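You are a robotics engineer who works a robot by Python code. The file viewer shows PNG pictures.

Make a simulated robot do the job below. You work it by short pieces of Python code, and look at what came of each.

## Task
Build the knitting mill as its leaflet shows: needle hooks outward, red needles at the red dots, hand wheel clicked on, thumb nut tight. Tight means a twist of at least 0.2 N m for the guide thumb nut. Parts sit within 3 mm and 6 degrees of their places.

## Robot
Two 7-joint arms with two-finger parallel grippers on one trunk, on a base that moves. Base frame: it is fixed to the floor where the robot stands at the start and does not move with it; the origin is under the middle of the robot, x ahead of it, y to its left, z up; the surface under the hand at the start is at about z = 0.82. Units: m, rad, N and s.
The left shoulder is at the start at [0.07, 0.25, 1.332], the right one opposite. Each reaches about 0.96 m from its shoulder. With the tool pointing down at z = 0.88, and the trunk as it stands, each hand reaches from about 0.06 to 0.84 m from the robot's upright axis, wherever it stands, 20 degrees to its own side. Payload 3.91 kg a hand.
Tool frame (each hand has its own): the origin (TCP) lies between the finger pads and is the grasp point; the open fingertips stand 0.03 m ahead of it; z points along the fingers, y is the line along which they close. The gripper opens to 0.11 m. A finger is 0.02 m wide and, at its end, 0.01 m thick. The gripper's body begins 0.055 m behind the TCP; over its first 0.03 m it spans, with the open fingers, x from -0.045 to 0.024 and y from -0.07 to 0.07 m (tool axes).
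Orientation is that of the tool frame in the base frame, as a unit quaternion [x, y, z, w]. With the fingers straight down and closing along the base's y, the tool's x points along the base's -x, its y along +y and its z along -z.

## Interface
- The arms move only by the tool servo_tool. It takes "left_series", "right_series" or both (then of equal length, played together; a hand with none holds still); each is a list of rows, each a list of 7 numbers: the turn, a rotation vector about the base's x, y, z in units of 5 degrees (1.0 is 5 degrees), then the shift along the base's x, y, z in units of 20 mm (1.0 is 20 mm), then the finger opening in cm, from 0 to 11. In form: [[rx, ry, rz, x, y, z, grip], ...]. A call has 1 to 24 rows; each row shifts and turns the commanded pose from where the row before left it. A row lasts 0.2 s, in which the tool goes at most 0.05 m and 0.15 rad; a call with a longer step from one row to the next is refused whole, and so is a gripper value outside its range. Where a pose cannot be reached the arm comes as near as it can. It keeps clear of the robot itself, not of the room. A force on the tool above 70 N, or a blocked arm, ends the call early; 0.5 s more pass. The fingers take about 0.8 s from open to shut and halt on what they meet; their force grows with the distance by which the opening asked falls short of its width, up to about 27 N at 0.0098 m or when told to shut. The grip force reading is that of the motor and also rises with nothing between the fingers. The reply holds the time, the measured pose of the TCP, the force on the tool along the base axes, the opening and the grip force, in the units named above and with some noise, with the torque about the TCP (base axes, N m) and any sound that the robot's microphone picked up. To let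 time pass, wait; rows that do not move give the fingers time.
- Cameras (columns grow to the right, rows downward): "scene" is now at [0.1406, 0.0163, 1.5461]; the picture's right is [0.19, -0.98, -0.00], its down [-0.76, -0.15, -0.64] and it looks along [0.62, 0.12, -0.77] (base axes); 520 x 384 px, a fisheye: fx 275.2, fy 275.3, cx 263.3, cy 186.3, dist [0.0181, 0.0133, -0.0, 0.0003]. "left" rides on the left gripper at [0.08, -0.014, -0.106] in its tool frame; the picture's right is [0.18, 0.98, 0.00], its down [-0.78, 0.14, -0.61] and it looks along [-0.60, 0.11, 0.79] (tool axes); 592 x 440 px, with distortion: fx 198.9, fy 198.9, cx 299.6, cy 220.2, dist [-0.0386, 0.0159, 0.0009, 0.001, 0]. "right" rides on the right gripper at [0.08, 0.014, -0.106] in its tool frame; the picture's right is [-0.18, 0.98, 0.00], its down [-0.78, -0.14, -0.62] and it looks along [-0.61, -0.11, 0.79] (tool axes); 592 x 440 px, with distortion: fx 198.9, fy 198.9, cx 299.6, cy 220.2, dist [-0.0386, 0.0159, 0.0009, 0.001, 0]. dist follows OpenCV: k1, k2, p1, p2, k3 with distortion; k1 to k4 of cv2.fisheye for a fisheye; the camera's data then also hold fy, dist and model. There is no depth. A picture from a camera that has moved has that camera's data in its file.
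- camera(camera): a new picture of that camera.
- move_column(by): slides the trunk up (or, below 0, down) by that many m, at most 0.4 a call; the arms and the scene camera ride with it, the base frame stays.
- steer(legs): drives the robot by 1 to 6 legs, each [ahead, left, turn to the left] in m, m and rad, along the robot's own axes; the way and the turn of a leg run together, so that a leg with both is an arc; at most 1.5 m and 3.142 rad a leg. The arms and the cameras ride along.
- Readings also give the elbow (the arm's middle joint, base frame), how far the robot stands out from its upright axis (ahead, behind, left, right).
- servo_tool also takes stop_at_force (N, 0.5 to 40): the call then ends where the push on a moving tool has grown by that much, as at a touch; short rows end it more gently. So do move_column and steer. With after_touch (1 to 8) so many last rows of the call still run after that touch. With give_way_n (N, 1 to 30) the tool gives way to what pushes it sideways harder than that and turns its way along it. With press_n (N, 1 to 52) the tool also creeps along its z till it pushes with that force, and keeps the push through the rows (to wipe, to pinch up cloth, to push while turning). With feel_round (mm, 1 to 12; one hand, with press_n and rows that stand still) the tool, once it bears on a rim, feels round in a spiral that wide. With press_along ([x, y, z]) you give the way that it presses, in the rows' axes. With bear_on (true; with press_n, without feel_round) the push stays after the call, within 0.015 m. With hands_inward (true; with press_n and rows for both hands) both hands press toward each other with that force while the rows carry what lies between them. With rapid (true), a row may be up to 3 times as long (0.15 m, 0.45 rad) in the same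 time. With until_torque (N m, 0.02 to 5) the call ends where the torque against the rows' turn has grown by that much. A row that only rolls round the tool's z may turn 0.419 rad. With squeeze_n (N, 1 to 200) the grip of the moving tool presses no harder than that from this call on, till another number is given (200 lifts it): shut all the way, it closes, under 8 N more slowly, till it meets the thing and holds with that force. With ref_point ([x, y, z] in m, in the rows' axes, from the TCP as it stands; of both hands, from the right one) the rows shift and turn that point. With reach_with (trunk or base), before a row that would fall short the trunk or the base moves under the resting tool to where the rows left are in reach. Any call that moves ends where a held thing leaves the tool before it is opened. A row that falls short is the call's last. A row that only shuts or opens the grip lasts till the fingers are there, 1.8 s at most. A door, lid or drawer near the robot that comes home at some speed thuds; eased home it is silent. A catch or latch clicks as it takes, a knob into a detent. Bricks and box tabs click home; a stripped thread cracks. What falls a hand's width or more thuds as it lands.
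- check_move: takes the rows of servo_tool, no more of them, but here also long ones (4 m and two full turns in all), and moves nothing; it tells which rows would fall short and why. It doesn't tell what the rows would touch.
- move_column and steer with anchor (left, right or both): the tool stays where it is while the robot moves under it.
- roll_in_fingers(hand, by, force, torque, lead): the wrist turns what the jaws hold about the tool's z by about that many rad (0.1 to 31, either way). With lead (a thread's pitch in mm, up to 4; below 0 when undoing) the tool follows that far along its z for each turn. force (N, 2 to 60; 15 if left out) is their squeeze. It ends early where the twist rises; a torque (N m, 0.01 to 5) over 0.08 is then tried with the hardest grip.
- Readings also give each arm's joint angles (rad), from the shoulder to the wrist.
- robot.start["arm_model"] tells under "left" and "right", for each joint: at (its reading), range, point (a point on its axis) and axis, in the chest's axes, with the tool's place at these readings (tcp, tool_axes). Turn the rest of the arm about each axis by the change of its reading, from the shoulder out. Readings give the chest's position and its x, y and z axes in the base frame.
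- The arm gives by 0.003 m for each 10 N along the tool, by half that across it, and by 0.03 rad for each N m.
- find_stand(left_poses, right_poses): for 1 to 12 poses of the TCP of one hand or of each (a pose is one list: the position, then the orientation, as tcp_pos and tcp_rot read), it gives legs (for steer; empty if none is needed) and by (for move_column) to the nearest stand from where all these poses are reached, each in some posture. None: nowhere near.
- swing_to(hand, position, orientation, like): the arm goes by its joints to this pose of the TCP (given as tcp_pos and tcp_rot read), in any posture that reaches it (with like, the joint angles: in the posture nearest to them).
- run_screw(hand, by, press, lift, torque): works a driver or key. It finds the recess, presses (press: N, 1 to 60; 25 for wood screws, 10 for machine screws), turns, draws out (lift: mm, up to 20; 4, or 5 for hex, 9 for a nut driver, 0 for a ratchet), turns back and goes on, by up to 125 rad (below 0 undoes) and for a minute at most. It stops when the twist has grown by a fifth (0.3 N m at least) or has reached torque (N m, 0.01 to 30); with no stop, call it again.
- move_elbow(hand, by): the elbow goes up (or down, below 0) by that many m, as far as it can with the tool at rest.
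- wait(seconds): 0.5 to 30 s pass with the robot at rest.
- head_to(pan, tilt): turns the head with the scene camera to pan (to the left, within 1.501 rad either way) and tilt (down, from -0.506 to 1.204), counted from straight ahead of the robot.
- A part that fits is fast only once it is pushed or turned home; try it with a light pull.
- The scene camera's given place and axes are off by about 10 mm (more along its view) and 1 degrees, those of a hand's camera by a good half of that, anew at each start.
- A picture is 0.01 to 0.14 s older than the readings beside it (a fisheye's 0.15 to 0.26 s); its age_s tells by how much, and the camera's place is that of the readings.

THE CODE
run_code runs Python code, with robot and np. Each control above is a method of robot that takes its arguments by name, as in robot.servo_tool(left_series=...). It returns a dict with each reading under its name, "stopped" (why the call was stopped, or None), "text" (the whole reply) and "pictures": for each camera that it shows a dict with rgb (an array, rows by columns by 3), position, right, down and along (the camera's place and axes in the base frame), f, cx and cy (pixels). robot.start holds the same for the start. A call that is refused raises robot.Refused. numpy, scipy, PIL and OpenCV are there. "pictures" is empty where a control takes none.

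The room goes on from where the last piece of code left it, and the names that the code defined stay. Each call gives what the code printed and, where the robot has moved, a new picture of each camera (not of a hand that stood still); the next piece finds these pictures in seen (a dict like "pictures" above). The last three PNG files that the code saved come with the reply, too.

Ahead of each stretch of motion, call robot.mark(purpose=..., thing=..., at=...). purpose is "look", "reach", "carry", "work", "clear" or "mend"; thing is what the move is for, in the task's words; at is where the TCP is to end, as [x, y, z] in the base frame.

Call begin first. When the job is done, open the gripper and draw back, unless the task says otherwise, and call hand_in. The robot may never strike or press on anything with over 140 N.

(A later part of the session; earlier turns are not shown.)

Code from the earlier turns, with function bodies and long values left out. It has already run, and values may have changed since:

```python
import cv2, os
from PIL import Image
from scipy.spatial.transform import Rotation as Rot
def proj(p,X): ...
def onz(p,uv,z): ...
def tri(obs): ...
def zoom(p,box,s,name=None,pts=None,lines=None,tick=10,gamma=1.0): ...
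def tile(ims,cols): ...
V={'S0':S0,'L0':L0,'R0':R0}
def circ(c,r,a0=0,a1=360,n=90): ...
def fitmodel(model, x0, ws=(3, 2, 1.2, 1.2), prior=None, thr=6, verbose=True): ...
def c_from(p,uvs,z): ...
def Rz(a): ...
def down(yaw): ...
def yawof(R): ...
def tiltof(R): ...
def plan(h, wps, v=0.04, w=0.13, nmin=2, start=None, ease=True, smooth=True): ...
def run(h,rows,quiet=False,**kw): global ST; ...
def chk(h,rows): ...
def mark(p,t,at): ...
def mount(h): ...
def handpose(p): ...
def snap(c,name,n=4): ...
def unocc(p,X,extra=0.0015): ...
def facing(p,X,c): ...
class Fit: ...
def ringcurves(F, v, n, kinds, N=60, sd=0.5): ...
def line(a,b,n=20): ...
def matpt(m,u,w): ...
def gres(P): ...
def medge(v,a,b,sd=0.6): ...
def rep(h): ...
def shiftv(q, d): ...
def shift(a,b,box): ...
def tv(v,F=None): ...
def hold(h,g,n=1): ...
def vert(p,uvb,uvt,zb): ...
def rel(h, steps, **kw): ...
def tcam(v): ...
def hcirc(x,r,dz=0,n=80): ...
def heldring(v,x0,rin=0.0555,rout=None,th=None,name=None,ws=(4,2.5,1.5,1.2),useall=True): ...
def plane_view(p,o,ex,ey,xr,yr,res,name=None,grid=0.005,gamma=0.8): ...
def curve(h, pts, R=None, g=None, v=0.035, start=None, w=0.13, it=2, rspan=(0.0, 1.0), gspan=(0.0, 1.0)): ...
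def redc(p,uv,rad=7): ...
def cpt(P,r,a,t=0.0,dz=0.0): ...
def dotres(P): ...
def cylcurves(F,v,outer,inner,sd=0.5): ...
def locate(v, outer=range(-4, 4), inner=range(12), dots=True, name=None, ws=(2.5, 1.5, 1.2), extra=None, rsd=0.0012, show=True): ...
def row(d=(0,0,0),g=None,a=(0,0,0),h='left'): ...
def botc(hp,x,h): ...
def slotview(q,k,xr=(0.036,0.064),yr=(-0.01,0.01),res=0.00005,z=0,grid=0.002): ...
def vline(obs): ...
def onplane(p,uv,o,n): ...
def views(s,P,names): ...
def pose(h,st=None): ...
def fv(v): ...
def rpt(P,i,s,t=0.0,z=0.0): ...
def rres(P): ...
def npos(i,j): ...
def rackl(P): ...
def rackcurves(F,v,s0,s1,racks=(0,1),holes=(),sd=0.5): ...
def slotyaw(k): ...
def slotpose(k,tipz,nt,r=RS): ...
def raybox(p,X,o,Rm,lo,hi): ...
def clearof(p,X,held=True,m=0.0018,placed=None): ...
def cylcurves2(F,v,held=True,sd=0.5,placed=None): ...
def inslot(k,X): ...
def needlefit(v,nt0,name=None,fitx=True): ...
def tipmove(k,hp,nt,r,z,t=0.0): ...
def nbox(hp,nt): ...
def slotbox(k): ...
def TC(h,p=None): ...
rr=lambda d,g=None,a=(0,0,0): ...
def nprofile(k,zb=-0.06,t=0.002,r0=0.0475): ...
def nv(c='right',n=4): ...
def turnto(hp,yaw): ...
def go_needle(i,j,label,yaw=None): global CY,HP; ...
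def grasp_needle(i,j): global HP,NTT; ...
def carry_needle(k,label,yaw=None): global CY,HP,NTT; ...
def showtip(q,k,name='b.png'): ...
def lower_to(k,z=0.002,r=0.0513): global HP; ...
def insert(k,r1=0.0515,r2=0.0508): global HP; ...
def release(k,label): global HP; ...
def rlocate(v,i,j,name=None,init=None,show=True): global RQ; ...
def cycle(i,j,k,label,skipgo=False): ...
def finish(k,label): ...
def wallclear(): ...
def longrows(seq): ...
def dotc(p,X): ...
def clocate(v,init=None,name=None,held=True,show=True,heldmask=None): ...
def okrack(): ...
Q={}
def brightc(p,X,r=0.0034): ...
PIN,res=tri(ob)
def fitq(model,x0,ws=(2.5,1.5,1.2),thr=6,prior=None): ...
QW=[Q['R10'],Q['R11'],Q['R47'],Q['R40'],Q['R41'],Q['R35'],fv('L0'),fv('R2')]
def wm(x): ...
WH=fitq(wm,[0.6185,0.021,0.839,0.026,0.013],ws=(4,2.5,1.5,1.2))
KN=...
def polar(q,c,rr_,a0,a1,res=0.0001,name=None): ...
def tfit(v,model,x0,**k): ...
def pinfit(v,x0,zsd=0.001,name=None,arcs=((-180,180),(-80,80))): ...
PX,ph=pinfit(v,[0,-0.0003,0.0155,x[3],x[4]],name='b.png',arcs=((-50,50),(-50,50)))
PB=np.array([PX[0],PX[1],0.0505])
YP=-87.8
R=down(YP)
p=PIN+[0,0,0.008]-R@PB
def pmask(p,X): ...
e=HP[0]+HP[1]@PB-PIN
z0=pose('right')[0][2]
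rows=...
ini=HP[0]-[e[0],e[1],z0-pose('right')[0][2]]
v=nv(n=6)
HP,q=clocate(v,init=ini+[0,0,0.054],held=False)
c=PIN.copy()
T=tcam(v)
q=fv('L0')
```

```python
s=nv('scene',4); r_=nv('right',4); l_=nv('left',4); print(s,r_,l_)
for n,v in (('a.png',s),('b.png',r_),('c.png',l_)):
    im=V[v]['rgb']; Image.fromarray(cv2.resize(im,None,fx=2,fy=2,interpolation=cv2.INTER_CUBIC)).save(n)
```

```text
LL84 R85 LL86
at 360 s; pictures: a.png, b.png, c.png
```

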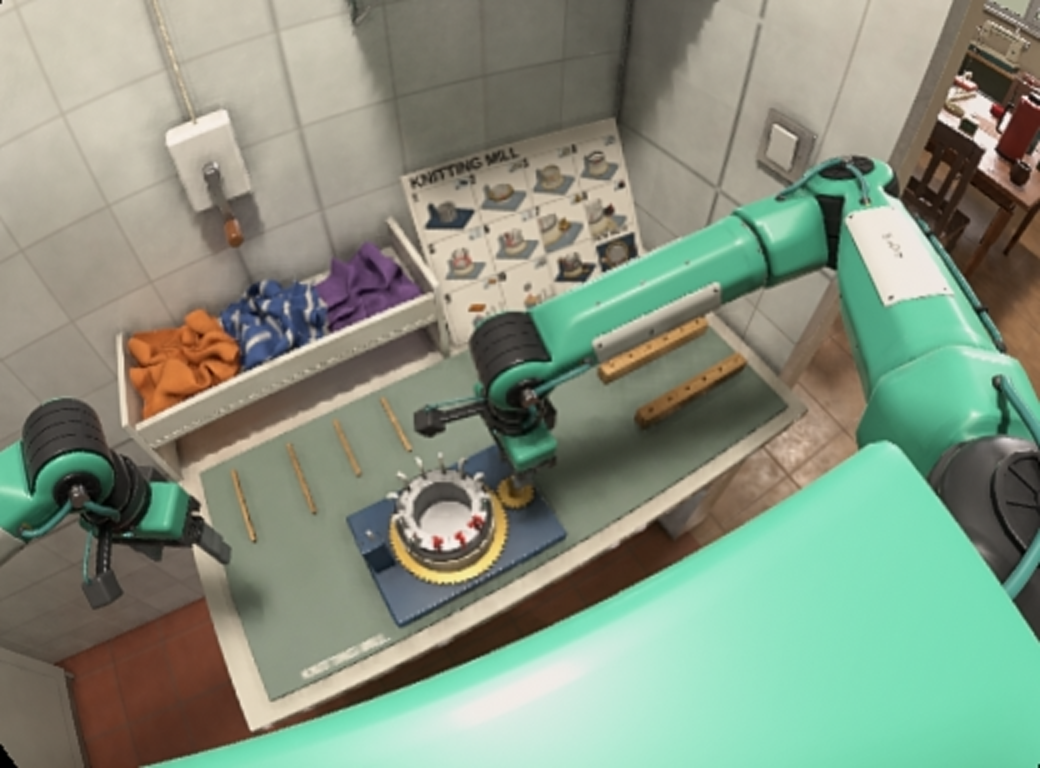

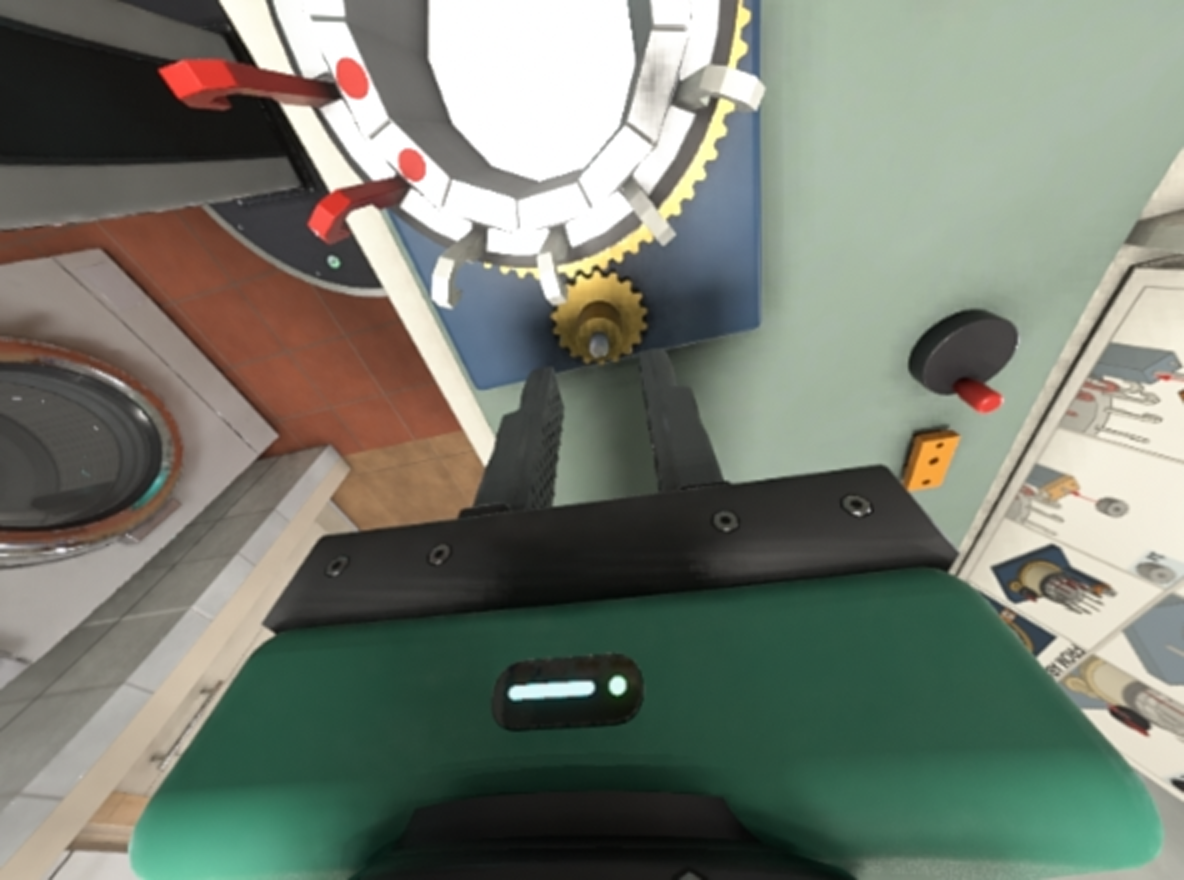

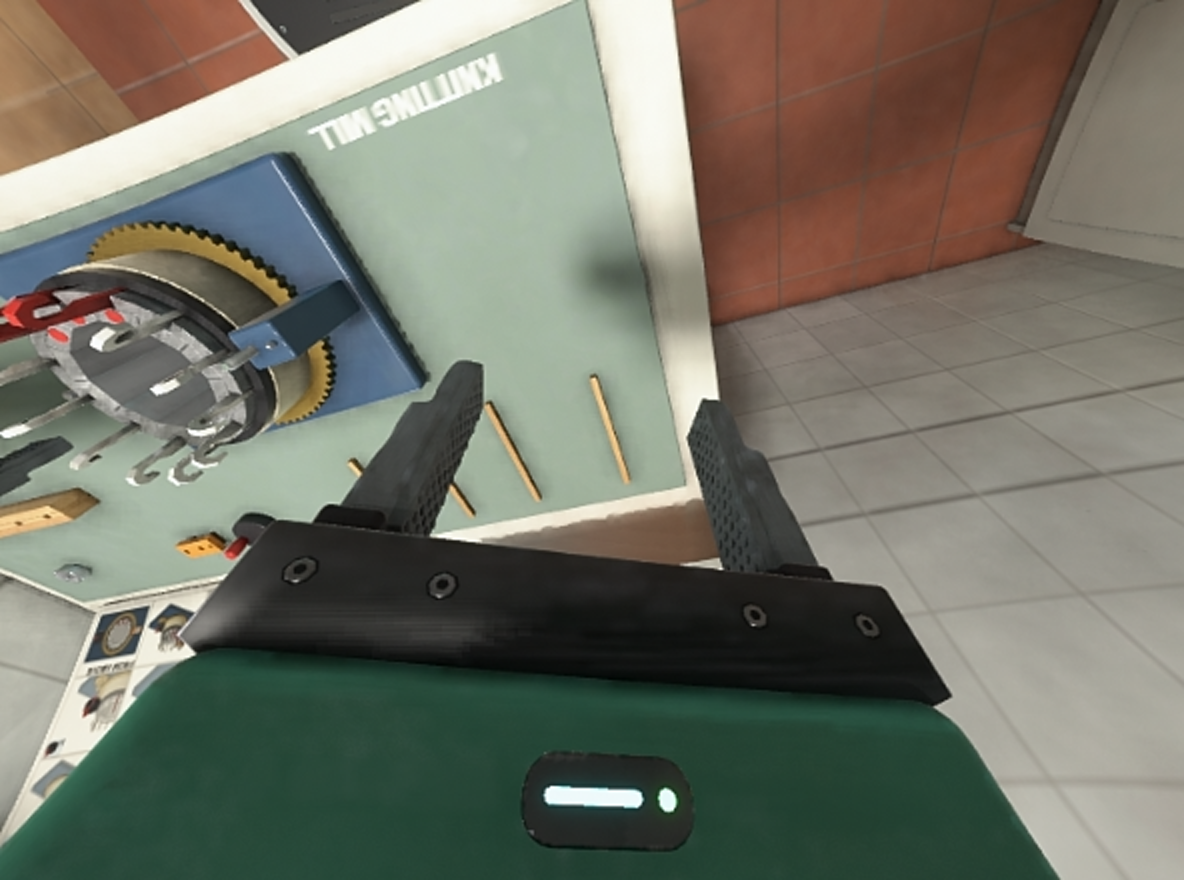

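```python
p=V['R85']
zoom(p,(440,140,530,260),9,'a.png',gamma=0.7)
zoom(p,(500,130,592,400),4.5,'b.png')
zoom(V['LL86'],(80,130,180,200),10,'c.png',gamma=0.8)
for v in V:
    if v.startswith('R') and v!='R0':
        try:
            q=fv(v); hp=handpose(q); print(v,np.round(hp[0],3),round(yawof(hp[1])), end=' | ')
        except Exception as e: pass
```

```text
R1 [ 0.442 -0.233  1.124] 0 | R2 [0.417 0.015 1.124] 0 | R3 [ 0.434 -0.165  0.976] -84 | R4 [ 0.437 -0.164  0.928] -84 | R5 [ 0.436 -0.164  0.929] -84 | R6 [ 0.435 -0.165  0.973] -84 | R7 [0.393 0.134 1.027] -85 | R8 [0.395 0.13  1.015] -85 | R9 [0.395 0.129 1.008] -85 | R10 [0.394 0.131 0.959] -85 | R11 [0.395 0.131 1.005] -85 | R12 [ 0.438 -0.203  0.97 ] -84 | R13 [ 0.44  -0.203  0.928] -84 | R14 [0.421 0.14  1.024] -54 | R15 [0.421 0.139 1.017] -54 | R16 [0.419 0.139 0.957] -54 | R17 [0.419 0.139 1.003] -55 | R18 [ 0.443 -0.239  0.971] -84 | R19 [ 0.442 -0.24   0.928] -84 | R20 [0.438 0.159 1.025] -24 | R21 [0.437 0.161 1.017] -24 | R22 [0.435 0.16  0.957] -24 | R23 [0.436 0.16  1.005] -24 | R24 [ 0.45  -0.315  0.972] -84 | R25 [ 0.451 -0.315  0.927] -84 | R26 [0.441 0.186 1.025] 6 | R27 [0.441 0.187 1.016] 5 | R28 [0.44  0.187 0.958] 6 | R29 [0.442 0.187 1.006] 6 | R30 [ 0.455 -0.351  0.971] -84 | R31 [ 0.455 -0.354  0.925] -84 | R32 [0.368 0.132 1.024] -114 | R33 [0.368 0.134 1.016] -114 | R34 [0.368 0.134 0.956] -114 | R35 [0.367 0.135 1.004] -114 | R36 [ 0.552 -0.345  0.971] -84 | R37 [ 0.555 -0.343  0.925] -84 | R38 [0.431 0.211 1.025] 35 | R39 [0.432 0.214 1.016] 35 | R40 [0.43  0.212 0.957] 35 | R41 [0.432 0.213 1.005] 35 | R42 [ 0.548 -0.267  0.97 ] -84 | R43 [ 0.545 -0.268  0.928] -84 | R44 [0.41  0.228 1.026] 66 | R45 [0.41  0.23  1.018] 66 | R46 [0.411 0.23  0.958] 66 | R47 [0.41  0.23  1.005] 66 |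 R48 [ 0.535 -0.155  0.972] -84 | R49 [ 0.535 -0.155  0.927] -84 | R50 [0.386 0.234 1.025] 96 | R51 [0.384 0.235 1.015] 96 | R52 [0.384 0.235 0.956] 96 | R53 [0.383 0.234 1.004] 96 | R54 [ 0.537 -0.192  0.974] -84 | R55 [ 0.54  -0.194  0.928] -84 | R56 [0.357 0.225 1.026] 126 | R57 [0.359 0.227 1.017] 126 | R58 [0.357 0.225 0.957] 126 | R59 [0.359 0.227 1.003] 126 | R60 [ 0.539 -0.23   0.972] -84 | R61 [ 0.542 -0.231  0.927] -84 | R62 [0.342 0.204 1.024] 156 | R63 [0.34  0.203 1.016] 156 | R64 [0.342 0.204 0.958] 156 | R65 [0.341 0.203 1.005] 156 | R66 [ 0.548 -0.303  0.97 ] -84 | R67 [ 0.551 -0.307  0.927] -84 | R68 [0.337 0.174 1.026] -174 | R69 [0.336 0.177 1.017] -174 | R70 [0.335 0.176 0.957] -174 | R71 [0.335 0.177 1.005] -174 | R72 [ 0.445 -0.277  0.969] -84 | R73 [ 0.446 -0.278  0.928] -84 | R74 [0.348 0.15  1.025] -144 | R75 [0.347 0.153 1.017] -144 | R76 [0.348 0.153 0.959] -144 | R77 [0.347 0.153 1.007] -144 | R78 [0.61  0.103 0.905] -8 | R79 [0.61  0.103 0.903] -8 | R80 [0.401 0.08  0.951] -88 | R82 [0.4   0.078 0.898] -88 | R83 [0.4   0.079 0.953] -88 | R85 [0.4   0.079 0.953] -88 |
at 360 s; pictures: a.png, b.png, c.png
```

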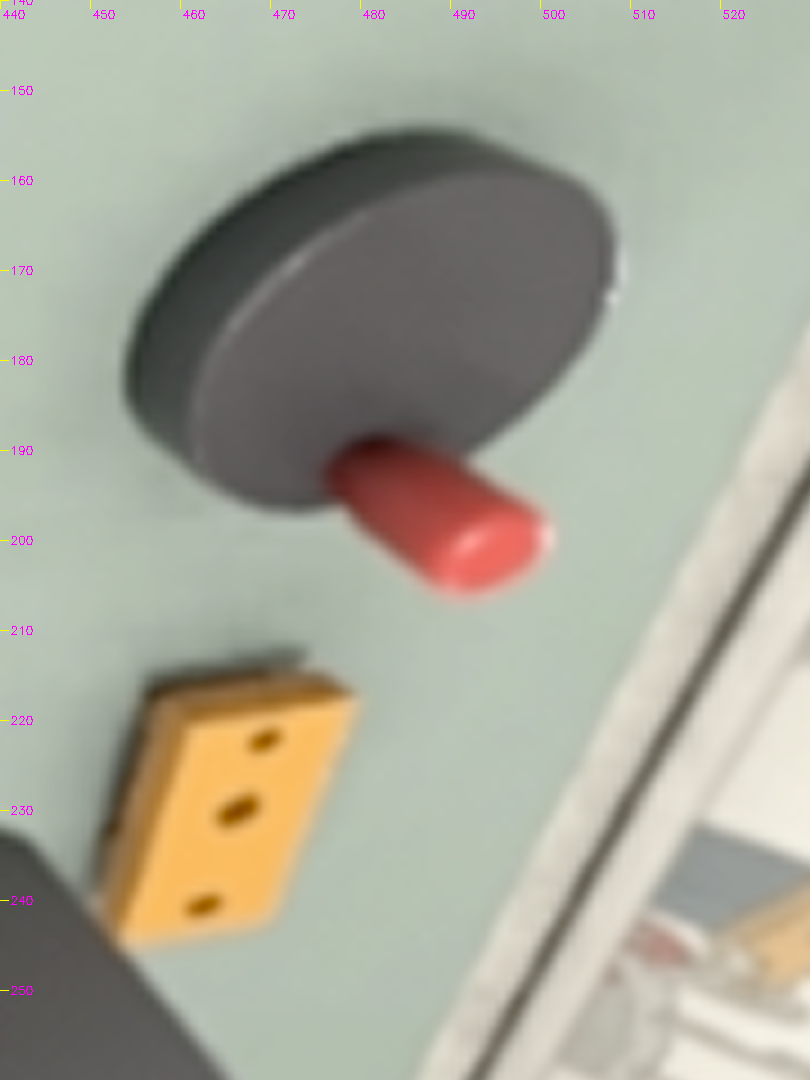

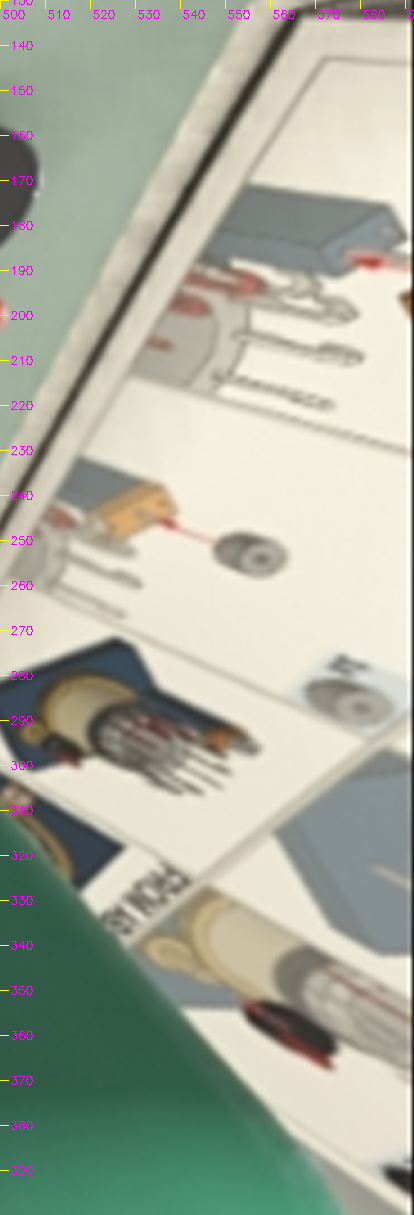

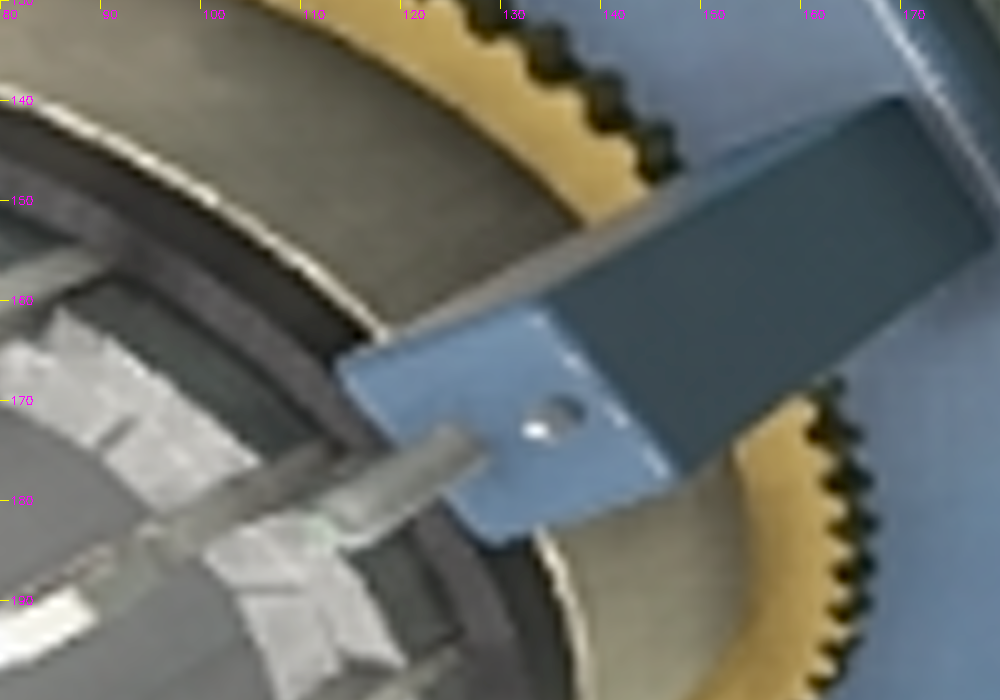

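```python
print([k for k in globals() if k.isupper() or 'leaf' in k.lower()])
for n,v in (('a.png','R48'),('b.png','R42'),('c.png','R78')):
    im=V[v]['rgb']; Image.fromarray(cv2.resize(im,None,fx=2,fy=2,interpolation=cv2.INTER_CUBIC)).save(n)
```

```text
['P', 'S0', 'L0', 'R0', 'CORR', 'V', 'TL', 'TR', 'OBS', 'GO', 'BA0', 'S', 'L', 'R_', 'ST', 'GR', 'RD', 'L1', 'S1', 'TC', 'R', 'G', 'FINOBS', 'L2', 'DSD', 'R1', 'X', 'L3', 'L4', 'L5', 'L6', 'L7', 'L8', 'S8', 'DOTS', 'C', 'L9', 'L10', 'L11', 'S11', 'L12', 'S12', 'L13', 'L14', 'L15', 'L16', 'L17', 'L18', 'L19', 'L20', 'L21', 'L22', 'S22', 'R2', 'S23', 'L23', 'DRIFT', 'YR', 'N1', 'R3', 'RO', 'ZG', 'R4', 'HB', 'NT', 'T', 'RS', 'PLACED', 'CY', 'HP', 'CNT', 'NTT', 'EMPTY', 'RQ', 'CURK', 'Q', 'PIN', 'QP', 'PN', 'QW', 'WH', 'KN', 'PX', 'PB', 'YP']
at 360 s; pictures: a.png, b.png, c.png
```

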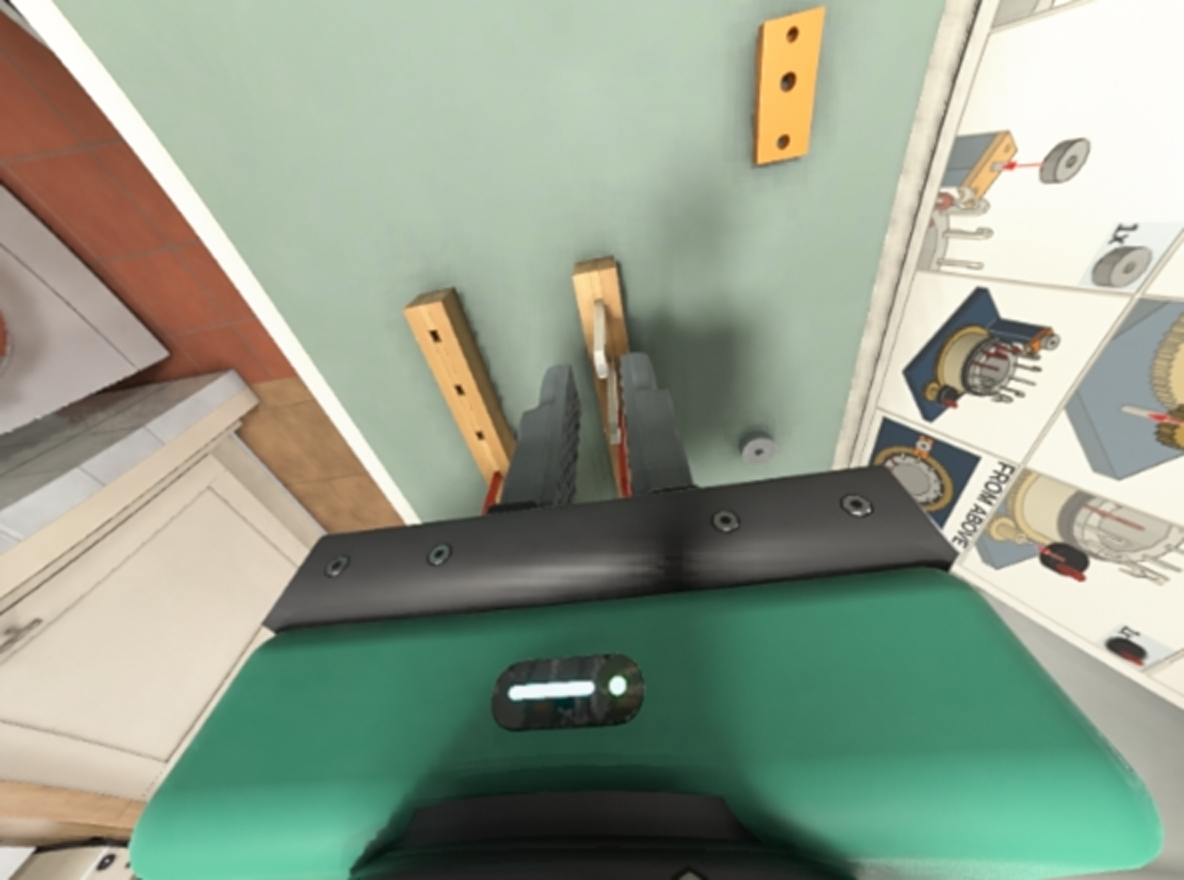

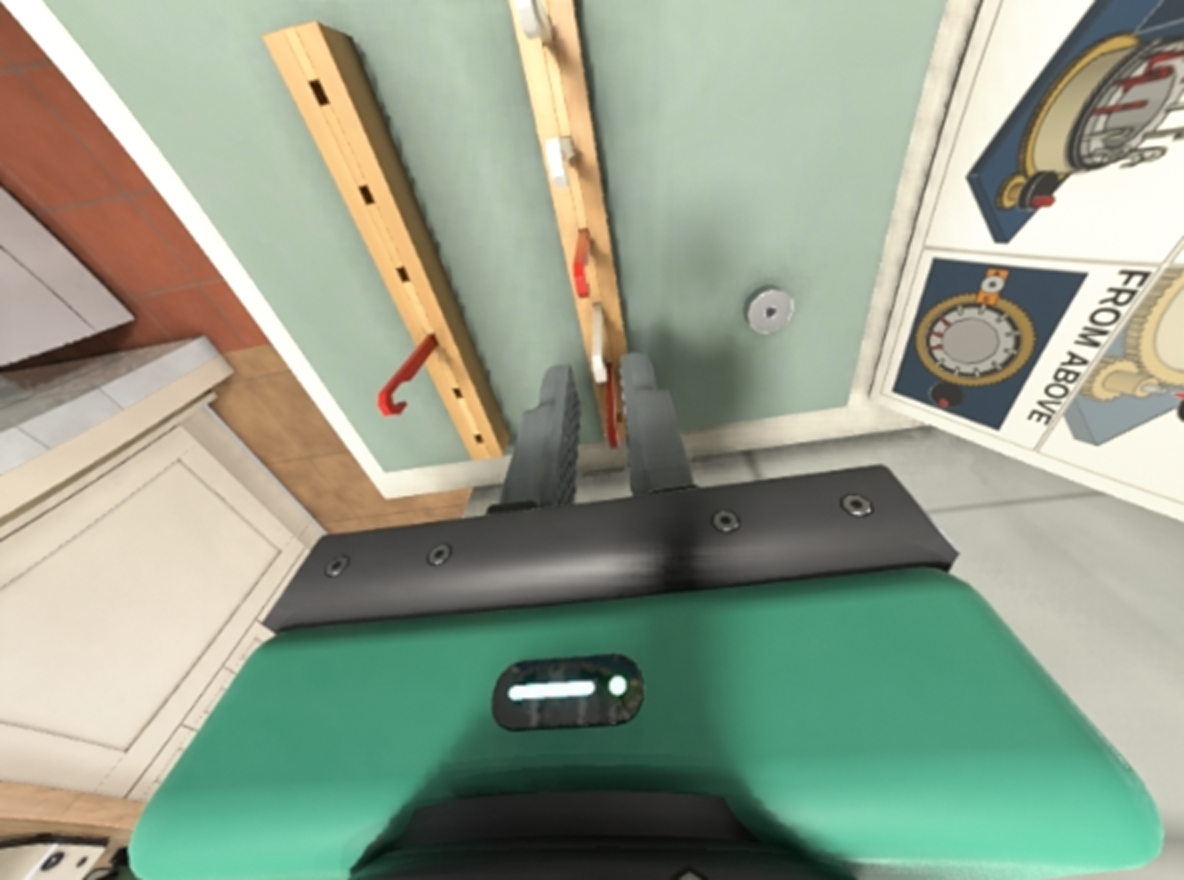

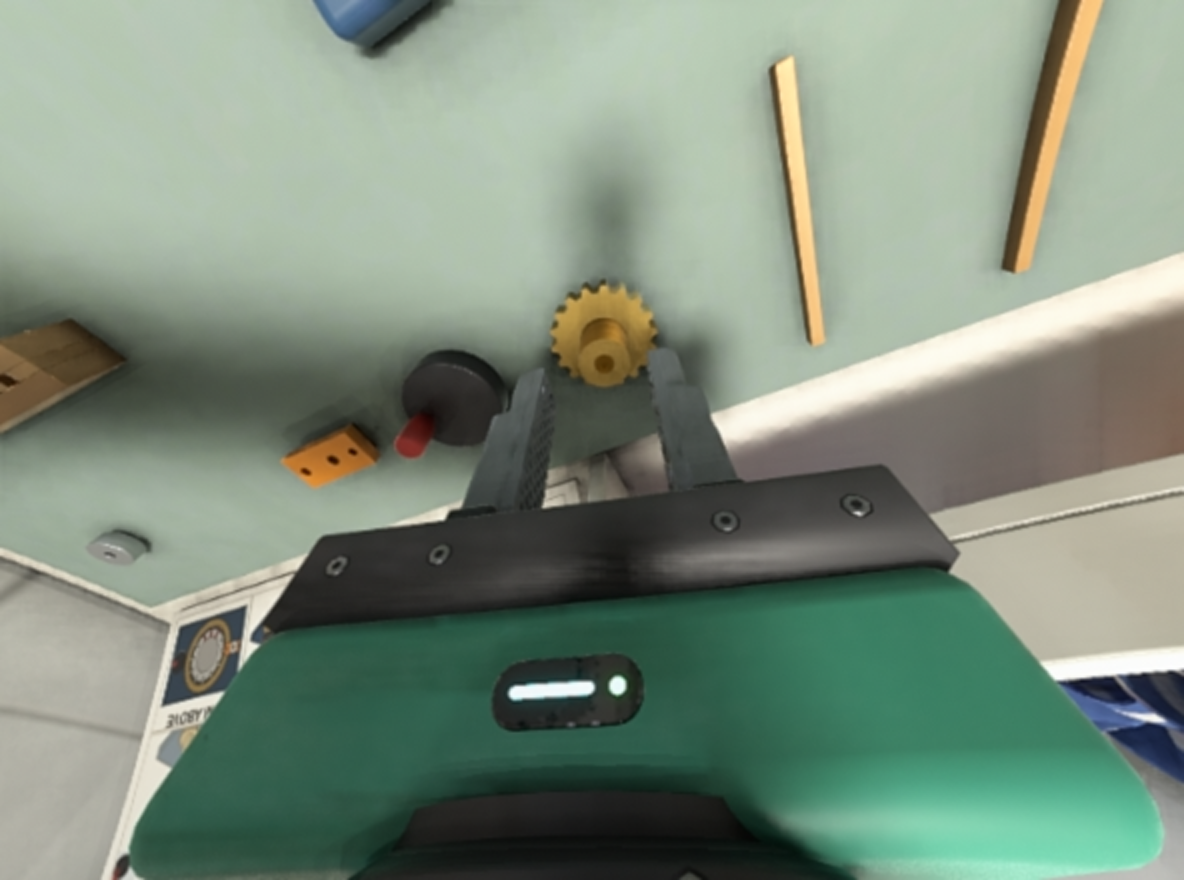

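```python
HP=(np.array(HP[0]),HP[1])
tgt=np.array([WH[0],WH[1],0.902])
rows=curve('right',[np.array([0.50,0.052,0.955]),tgt],R=turnto(HP,-84.2),g=7.2,start=HP,gspan=(0.1,0.9))
chk('right',rows)
mark('reach','hand wheel',[WH[0],WH[1],0.861])
run('right',rows); CY=-84.2
vw=nv('right',4); print(vw, handpose(fv(vw))[0])
zoom(V[vw],(220,100,380,260),6,'a.png',gamma=0.7)
```

```text
every row is in reach
right p [0.6191 0.0171 0.9   ] yaw -84.15 tilt [-0.32  0.15] F [-0.7, 0.5, 0.8] M [0.02, 0.01, 0.0] open 0.072 gf 0.0 stop None t 361.7
   > right joints allow a turn about the tool's z of: [3.84, -2.094]
R87 [0.6191 0.0171 0.9   ]
at 362 s; pictures: scene, right, a.png
```

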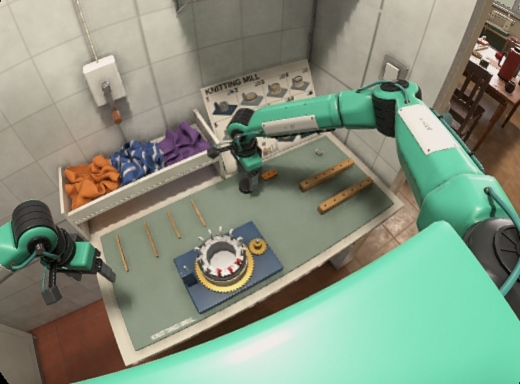

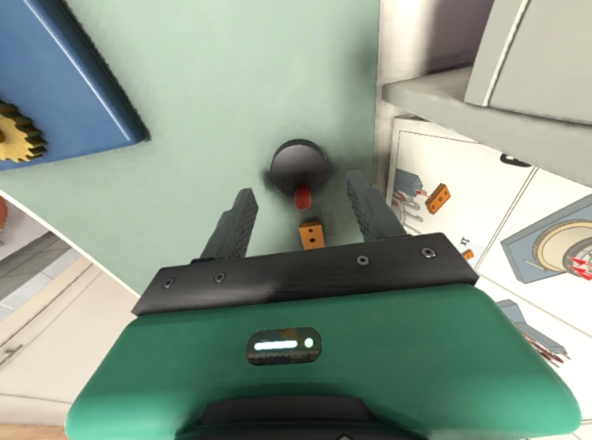

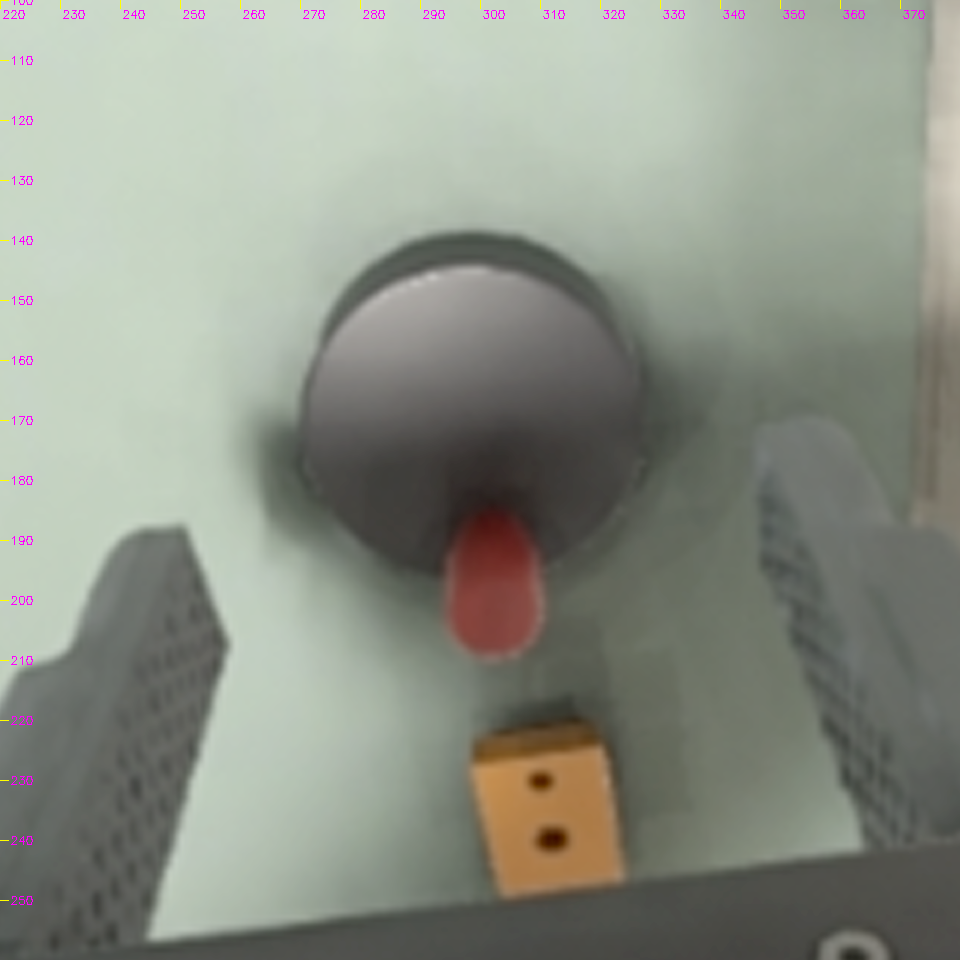

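```python
q87=fv('R87'); q87=shiftv(q87,np.r_[tgt-handpose(q87)[0],0,0,0]); print(handpose(q87)[0])
q85=dict(Q['R83']); 
q78=fv('R78')
print(QW if not isinstance(QW,(list,dict)) else type(QW), KN)
def wm(x):
    M=[]
    for q,mask in ((q87,None),(q85,None)):
        X=circ(x[:3],x[3],0,360,60); uv=proj(q,X)
        kn=np.array([proj(q,np.array([0.6185,0.002,z])) for z in np.linspace(0.842,0.866,8)])
        ok=np.min(np.linalg.norm(uv[:,None]-kn[None],axis=2),axis=1)>11
        M.append((q,X,ok))
        a=np.degrees(np.arctan2(*(q['position'][:2]-x[:2])[::-1]))
        M.append((q,circ(x[:3]-[0,0,x[4]],x[3],a-50,a+50,20)))
    return M
x=fitq(wm,WH,ws=(3,2,1.2))
ims=[zoom(q87,(260,130,340,215),8,lines=[m[1] for m in wm(x)[:2]],gamma=0.7),zoom(q85,(440,140,520,225),8,lines=[m[1] for m in wm(x)[2:]],gamma=0.7)]
Image.fromarray(tile(ims,2)).save('a.png')
print(tri([(q87,(302.2,202.5)),(q85,(494.3,201.2))]))
```

```text
[0.619  0.0179 0.902 ]
<class 'list'> (array([0.6185, 0.0026, 0.8675]), [array([-0.9,  0.5]), array([1.5, 0.9]), array([-3.5,  0.6]), array([-0.7, -0.1]), array([0.3, 0.9])])
[0.618  0.019  0.8431 0.0254 0.0143] med 0.21 n 126
(array([0.62  , 0.0021, 0.8665]), [array([-0. ,  0.2]), array([ 0. , -0.1])])
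at 362 s; pictures: a.png
```

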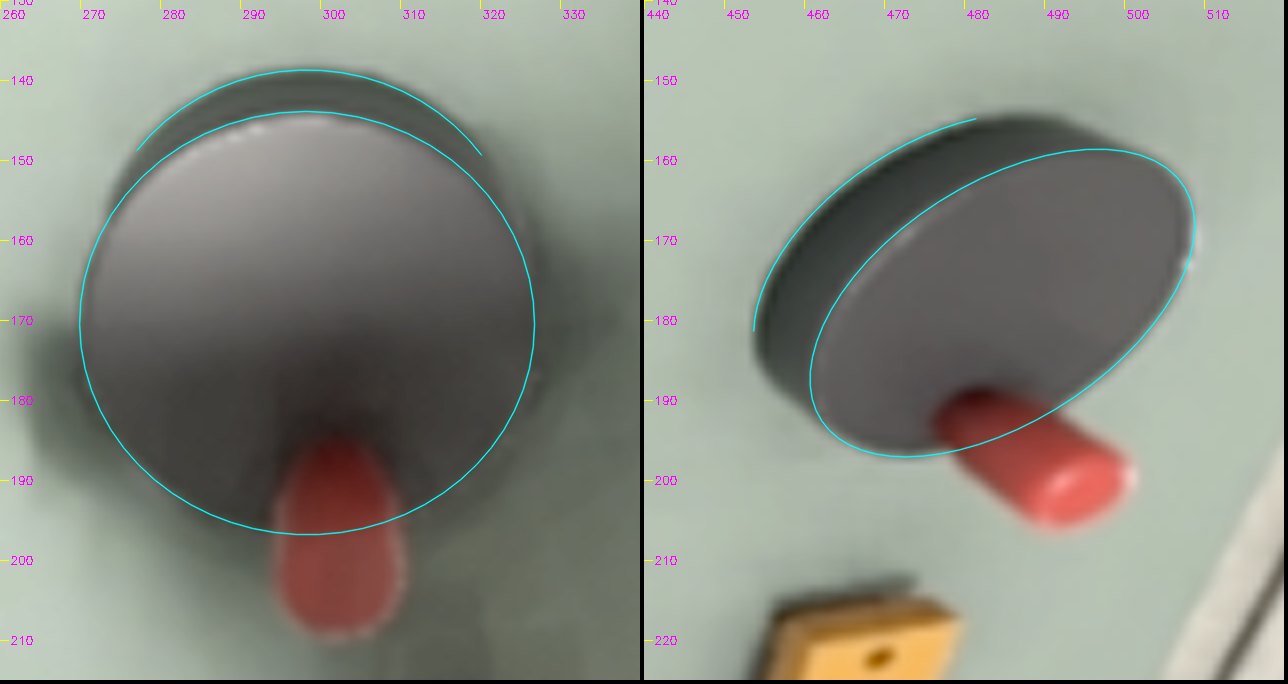

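```python
WH=x.copy()
HP=(tgt.copy(),handpose(q87)[1])
g_=np.array([WH[0],WH[1],0.8625])
rows=plan('right',[(g_,None,6.2)],v=0.012,start=HP)
run('right',rows)
run('right',[rr((0,0,0),g=0)],squeeze_n=200)
HP=(g_,HP[1])
vg=nv('right',4); print(vg)
zoom(V[vg],(240,130,370,260),7,'a.png',gamma=0.7)
```

```text
right p [0.6168 0.0181 0.8607] yaw -84.09 tilt [-0.33  0.39] F [0.0, 0.3, 0.2] M [0.01, 0.02, 0.02] open 0.0629 gf 0.1 stop None t 363.1
   > right joints allow a turn about the tool's z of: [3.84, -2.094]
right p [0.6166 0.0179 0.8616] yaw -84.15 tilt [-0.38 -0.02] F [0.03, -0.05, 0.12] M [-0.02, 0.02, -0.01] open 0.0506 gf 27.0 stop None t 364.1
   > right joints allow a turn about the tool's z of: [3.84, -2.094]
R88
at 364 s; pictures: scene, right, a.png
```

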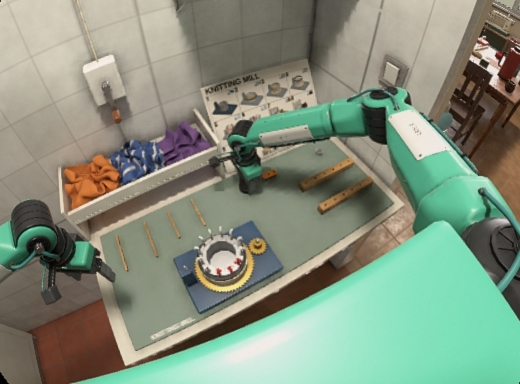

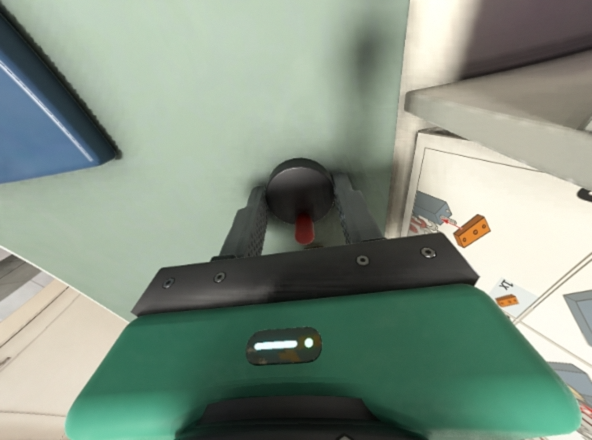

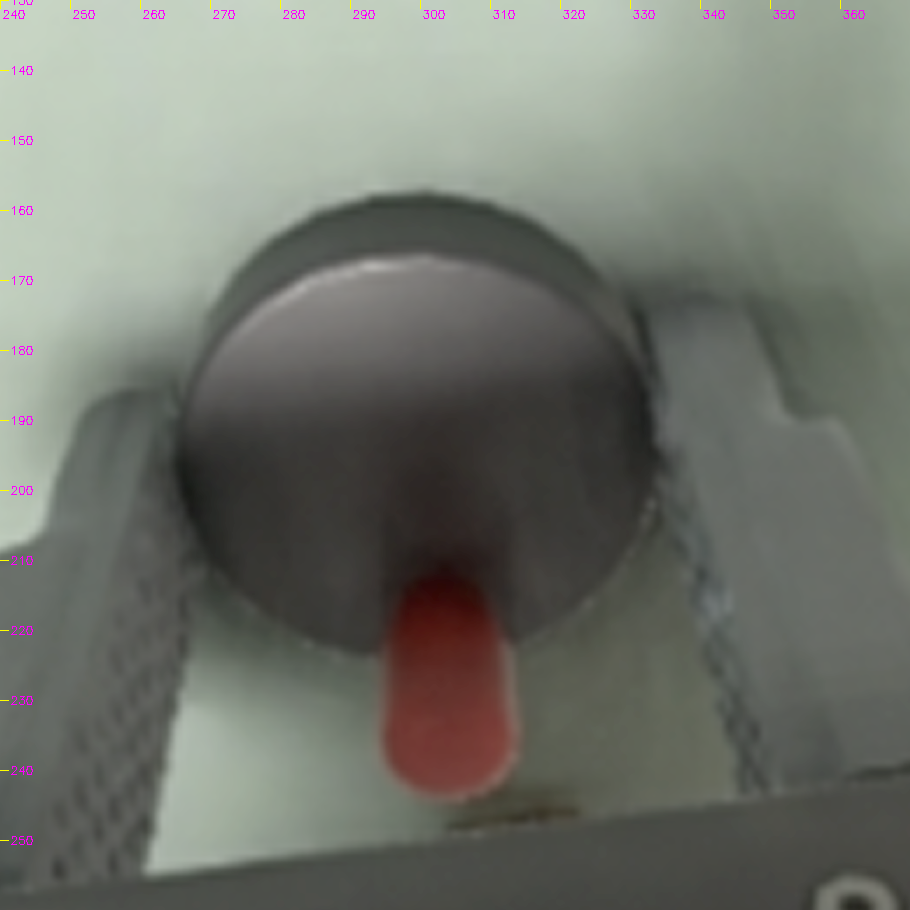

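```python
def wheel_t(v,x0=(0,0,0.022,0.014),r=0.026,name=None,tilt=False):
    def m(x,T):
        Rm=Rot.from_rotvec([x[4],x[5],0]).as_matrix() if len(x)>4 else np.eye(3)
        c=np.array(x[:3]); f=lambda P:(P@Rm.T)+c
        X=f(circ((0,0,0),r,0,360,73)); a=np.linspace(0,360,73)
        ok=(abs(a-180)>22)&(abs(a-90)>18)&(abs(a-270)>18)
        return [(X,ok),(f(circ((0,0,x[3]),r,-50,50,25)),)]
    x=tfit(v,m,list(x0)+([0,0] if tilt else []),ws=(3,2,1.2),thr=4)
    if name: zoom(tcam(v),(250,145,350,255),8,name,lines=[k[0] for k in m(x,None)],gamma=0.6)
    return x
WT=wheel_t('R88',name='a.png')
wheel_t('R88',r=0.0257); wheel_t('R88',tilt=True)
wheel_t('R87',x0=(0,0,0.062,0.014))
```

```text
[0.0029 0.0007 0.0166 0.0052] med 0.4 n 56
[0.0003 0.0001 0.0189 0.0112] med 0.13 n 50
[ 0.0008  0.0003  0.0239 -0.0005  0.0469 -0.3072] med 0.11 n 70
[-0.0015 -0.0013  0.0649  0.0182] med 0.13 n 71
at 364 s; pictures: a.png
```

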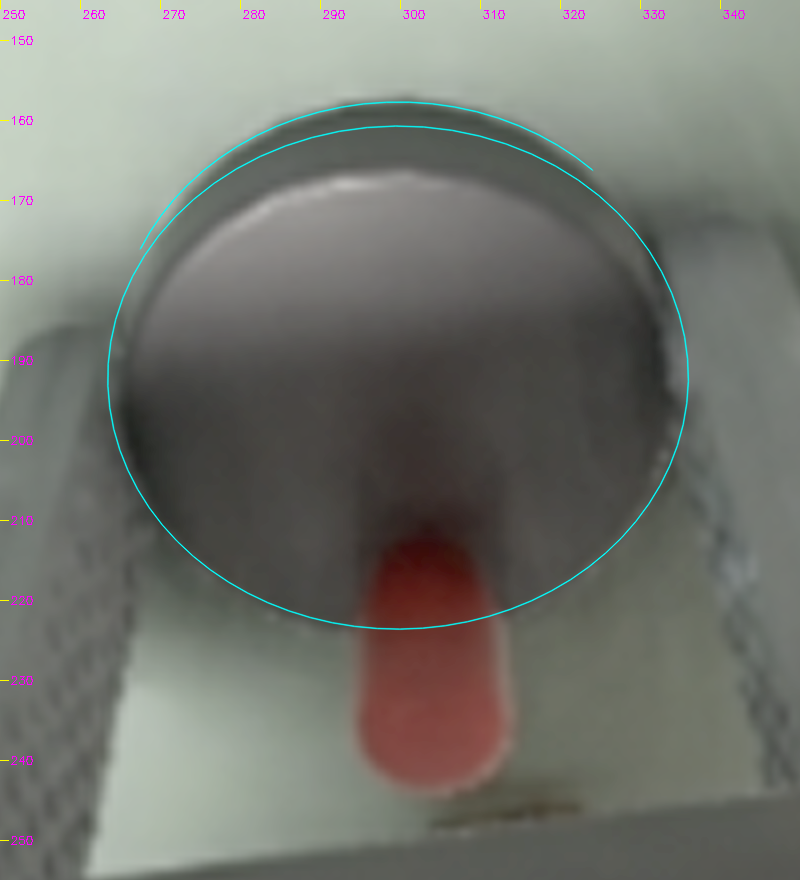

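```python
T88=tcam('R88');T87=tcam('R87')
# manual edge points of the top rim in R88
pts=np.array([(301,166.3),(285,169.3),(272,178.5),(265.3,194.5),(270.5,211),(282,220.3),(292,223.5),(316,221),(327,212),(333.8,193),(328,178),(316,169)],float)
for z in (0.020,0.022,0.024,0.026):
    X=onz(T88,pts,z); A=np.c_[2*X[:,:2],np.ones(len(X))]; s=np.linalg.lstsq(A,(X[:,:2]**2).sum(1),rcond=None)[0]; r=np.sqrt(s[2]+s[0]**2+s[1]**2)
    print(z,s[:2],r,np.round((np.linalg.norm(X[:,:2]-s[:2],axis=1)-r)*1000,1), 'bottom',[np.round(onz(T88,(301,157.3),z+t)[0]-s[0]-r,4) for t in(0.014,0.016,0.018)])
def m(x,T):
    c=np.array(x[:3]); X=circ(c,0.026,0,360,73); a=np.linspace(0,360,73)
    ok=(abs(a-180)>22)&(abs(a-90)>12)&(abs(a-270)>12)
    return [(X,ok),(circ(c+[0,0,x[3]],0.026,-50,50,25),)]
WT=tfit('R88',m,[-0.002,0,0.024,0.016],ws=(1.5,1.2),thr=4)
zoom(T88,(250,145,350,255),8,'a.png',lines=[k[0] for k in m(WT,None)],gamma=0.6);
```

```text
0.02 [-0.0013 -0.0001] 0.025369859865268362 [-0.3 -0.3 -0.2  0.2  0.3  0.  -0.2  0.1 -0.4  0.1  0.4  0.3] bottom [np.float64(0.0), np.float64(-0.0007), np.float64(-0.0014)]
0.022 [-0.0025 -0.0003] 0.02577010380675829 [-0.3 -0.3 -0.2  0.2  0.3  0.  -0.2  0.1 -0.4  0.1  0.4  0.3] bottom [np.float64(0.0001), np.float64(-0.0006), np.float64(-0.0014)]
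0.024 [-0.0038 -0.0005] 0.026170347748248203 [-0.3 -0.3 -0.2  0.2  0.3  0.  -0.2  0.1 -0.4  0.1  0.4  0.3] bottom [np.float64(0.0002), np.float64(-0.0005), np.float64(-0.0013)]
0.026 [-0.005  -0.0008] 0.026570591689738115 [-0.3 -0.3 -0.2  0.2  0.3  0.  -0.2  0.1 -0.4  0.1  0.4  0.3] bottom [np.float64(0.0003), np.float64(-0.0004), np.float64(-0.0012)]
[-0.0016 -0.0004  0.0217  0.0133] med 0.12 n 49
at 364 s; pictures: a.png
```

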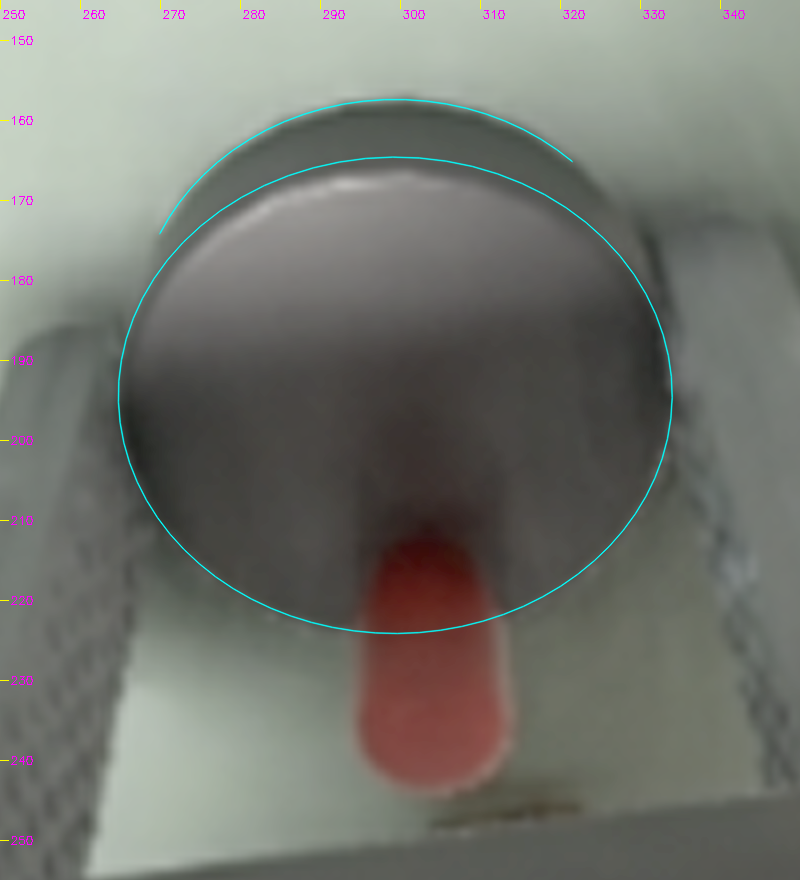

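```python
WT=np.array([-0.002,-0.0003,0.0215,0.0145])
Rw=down(-84.2)
off=Rw@np.array([WT[0],WT[1],0])
tgt=np.array([PIN[0]-off[0],PIN[1]-off[1],0.944]); print(tgt)
rows=curve('right',[np.array([0.616,0.020,0.925]),np.array([0.50,0.055,0.946]),tgt],R=turnto(HP,-84.2),start=HP,v=0.03)
mark('carry','hand wheel',[tgt[0],tgt[1],0.917])
run('right',rows)
v=nv('right',4)
def wmask(p,X):
    # keep points that the held wheel does not hide
    hp=handpose(p); c=hp[0]+hp[1]@np.array([WT[0],WT[1],WT[2]+0.007]); uv=proj(p,X); cu=proj(p,c)
    return np.linalg.norm(uv-cu,axis=-1)>42
HP,q=clocate(v,tgt,'a.png',held=False,heldmask=wmask); Q[v]=q
W2=tfit(v,m,WT,ws=(1.5,1.2),thr=4)
zoom(q,(250,110,350,255),7,'b.png',lines=[circ(PIN,0.004),circ([PIN[0],PIN[1],0.8805],0.011)],gamma=0.6);
```

```text
[0.4014 0.0805 0.944 ]
right p [0.4012 0.0793 0.9425] yaw -84.13 tilt [ 0.23 -0.35] F [0.0, 0.8, 0.4] M [-0.02, -0.03, -0.02] open 0.0506 gf 27.4 stop None t 366.7
   > right joints allow a turn about the tool's z of: [3.84, -2.967]
R89 hand [0.4017 0.0799 0.9428] yaw -84.33 [ 0.22 -0.35] d [ 0.5  0.6  0.3 -0.1  0.  -3.3] +- [0.4  0.15 0.33] b [-0.1] med 0.25 58 dots 2
[-0.0036 -0.0007  0.0233  0.0179] med 0.26 n 63
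at 367 s; pictures: scene, right, a.png, b.png
```

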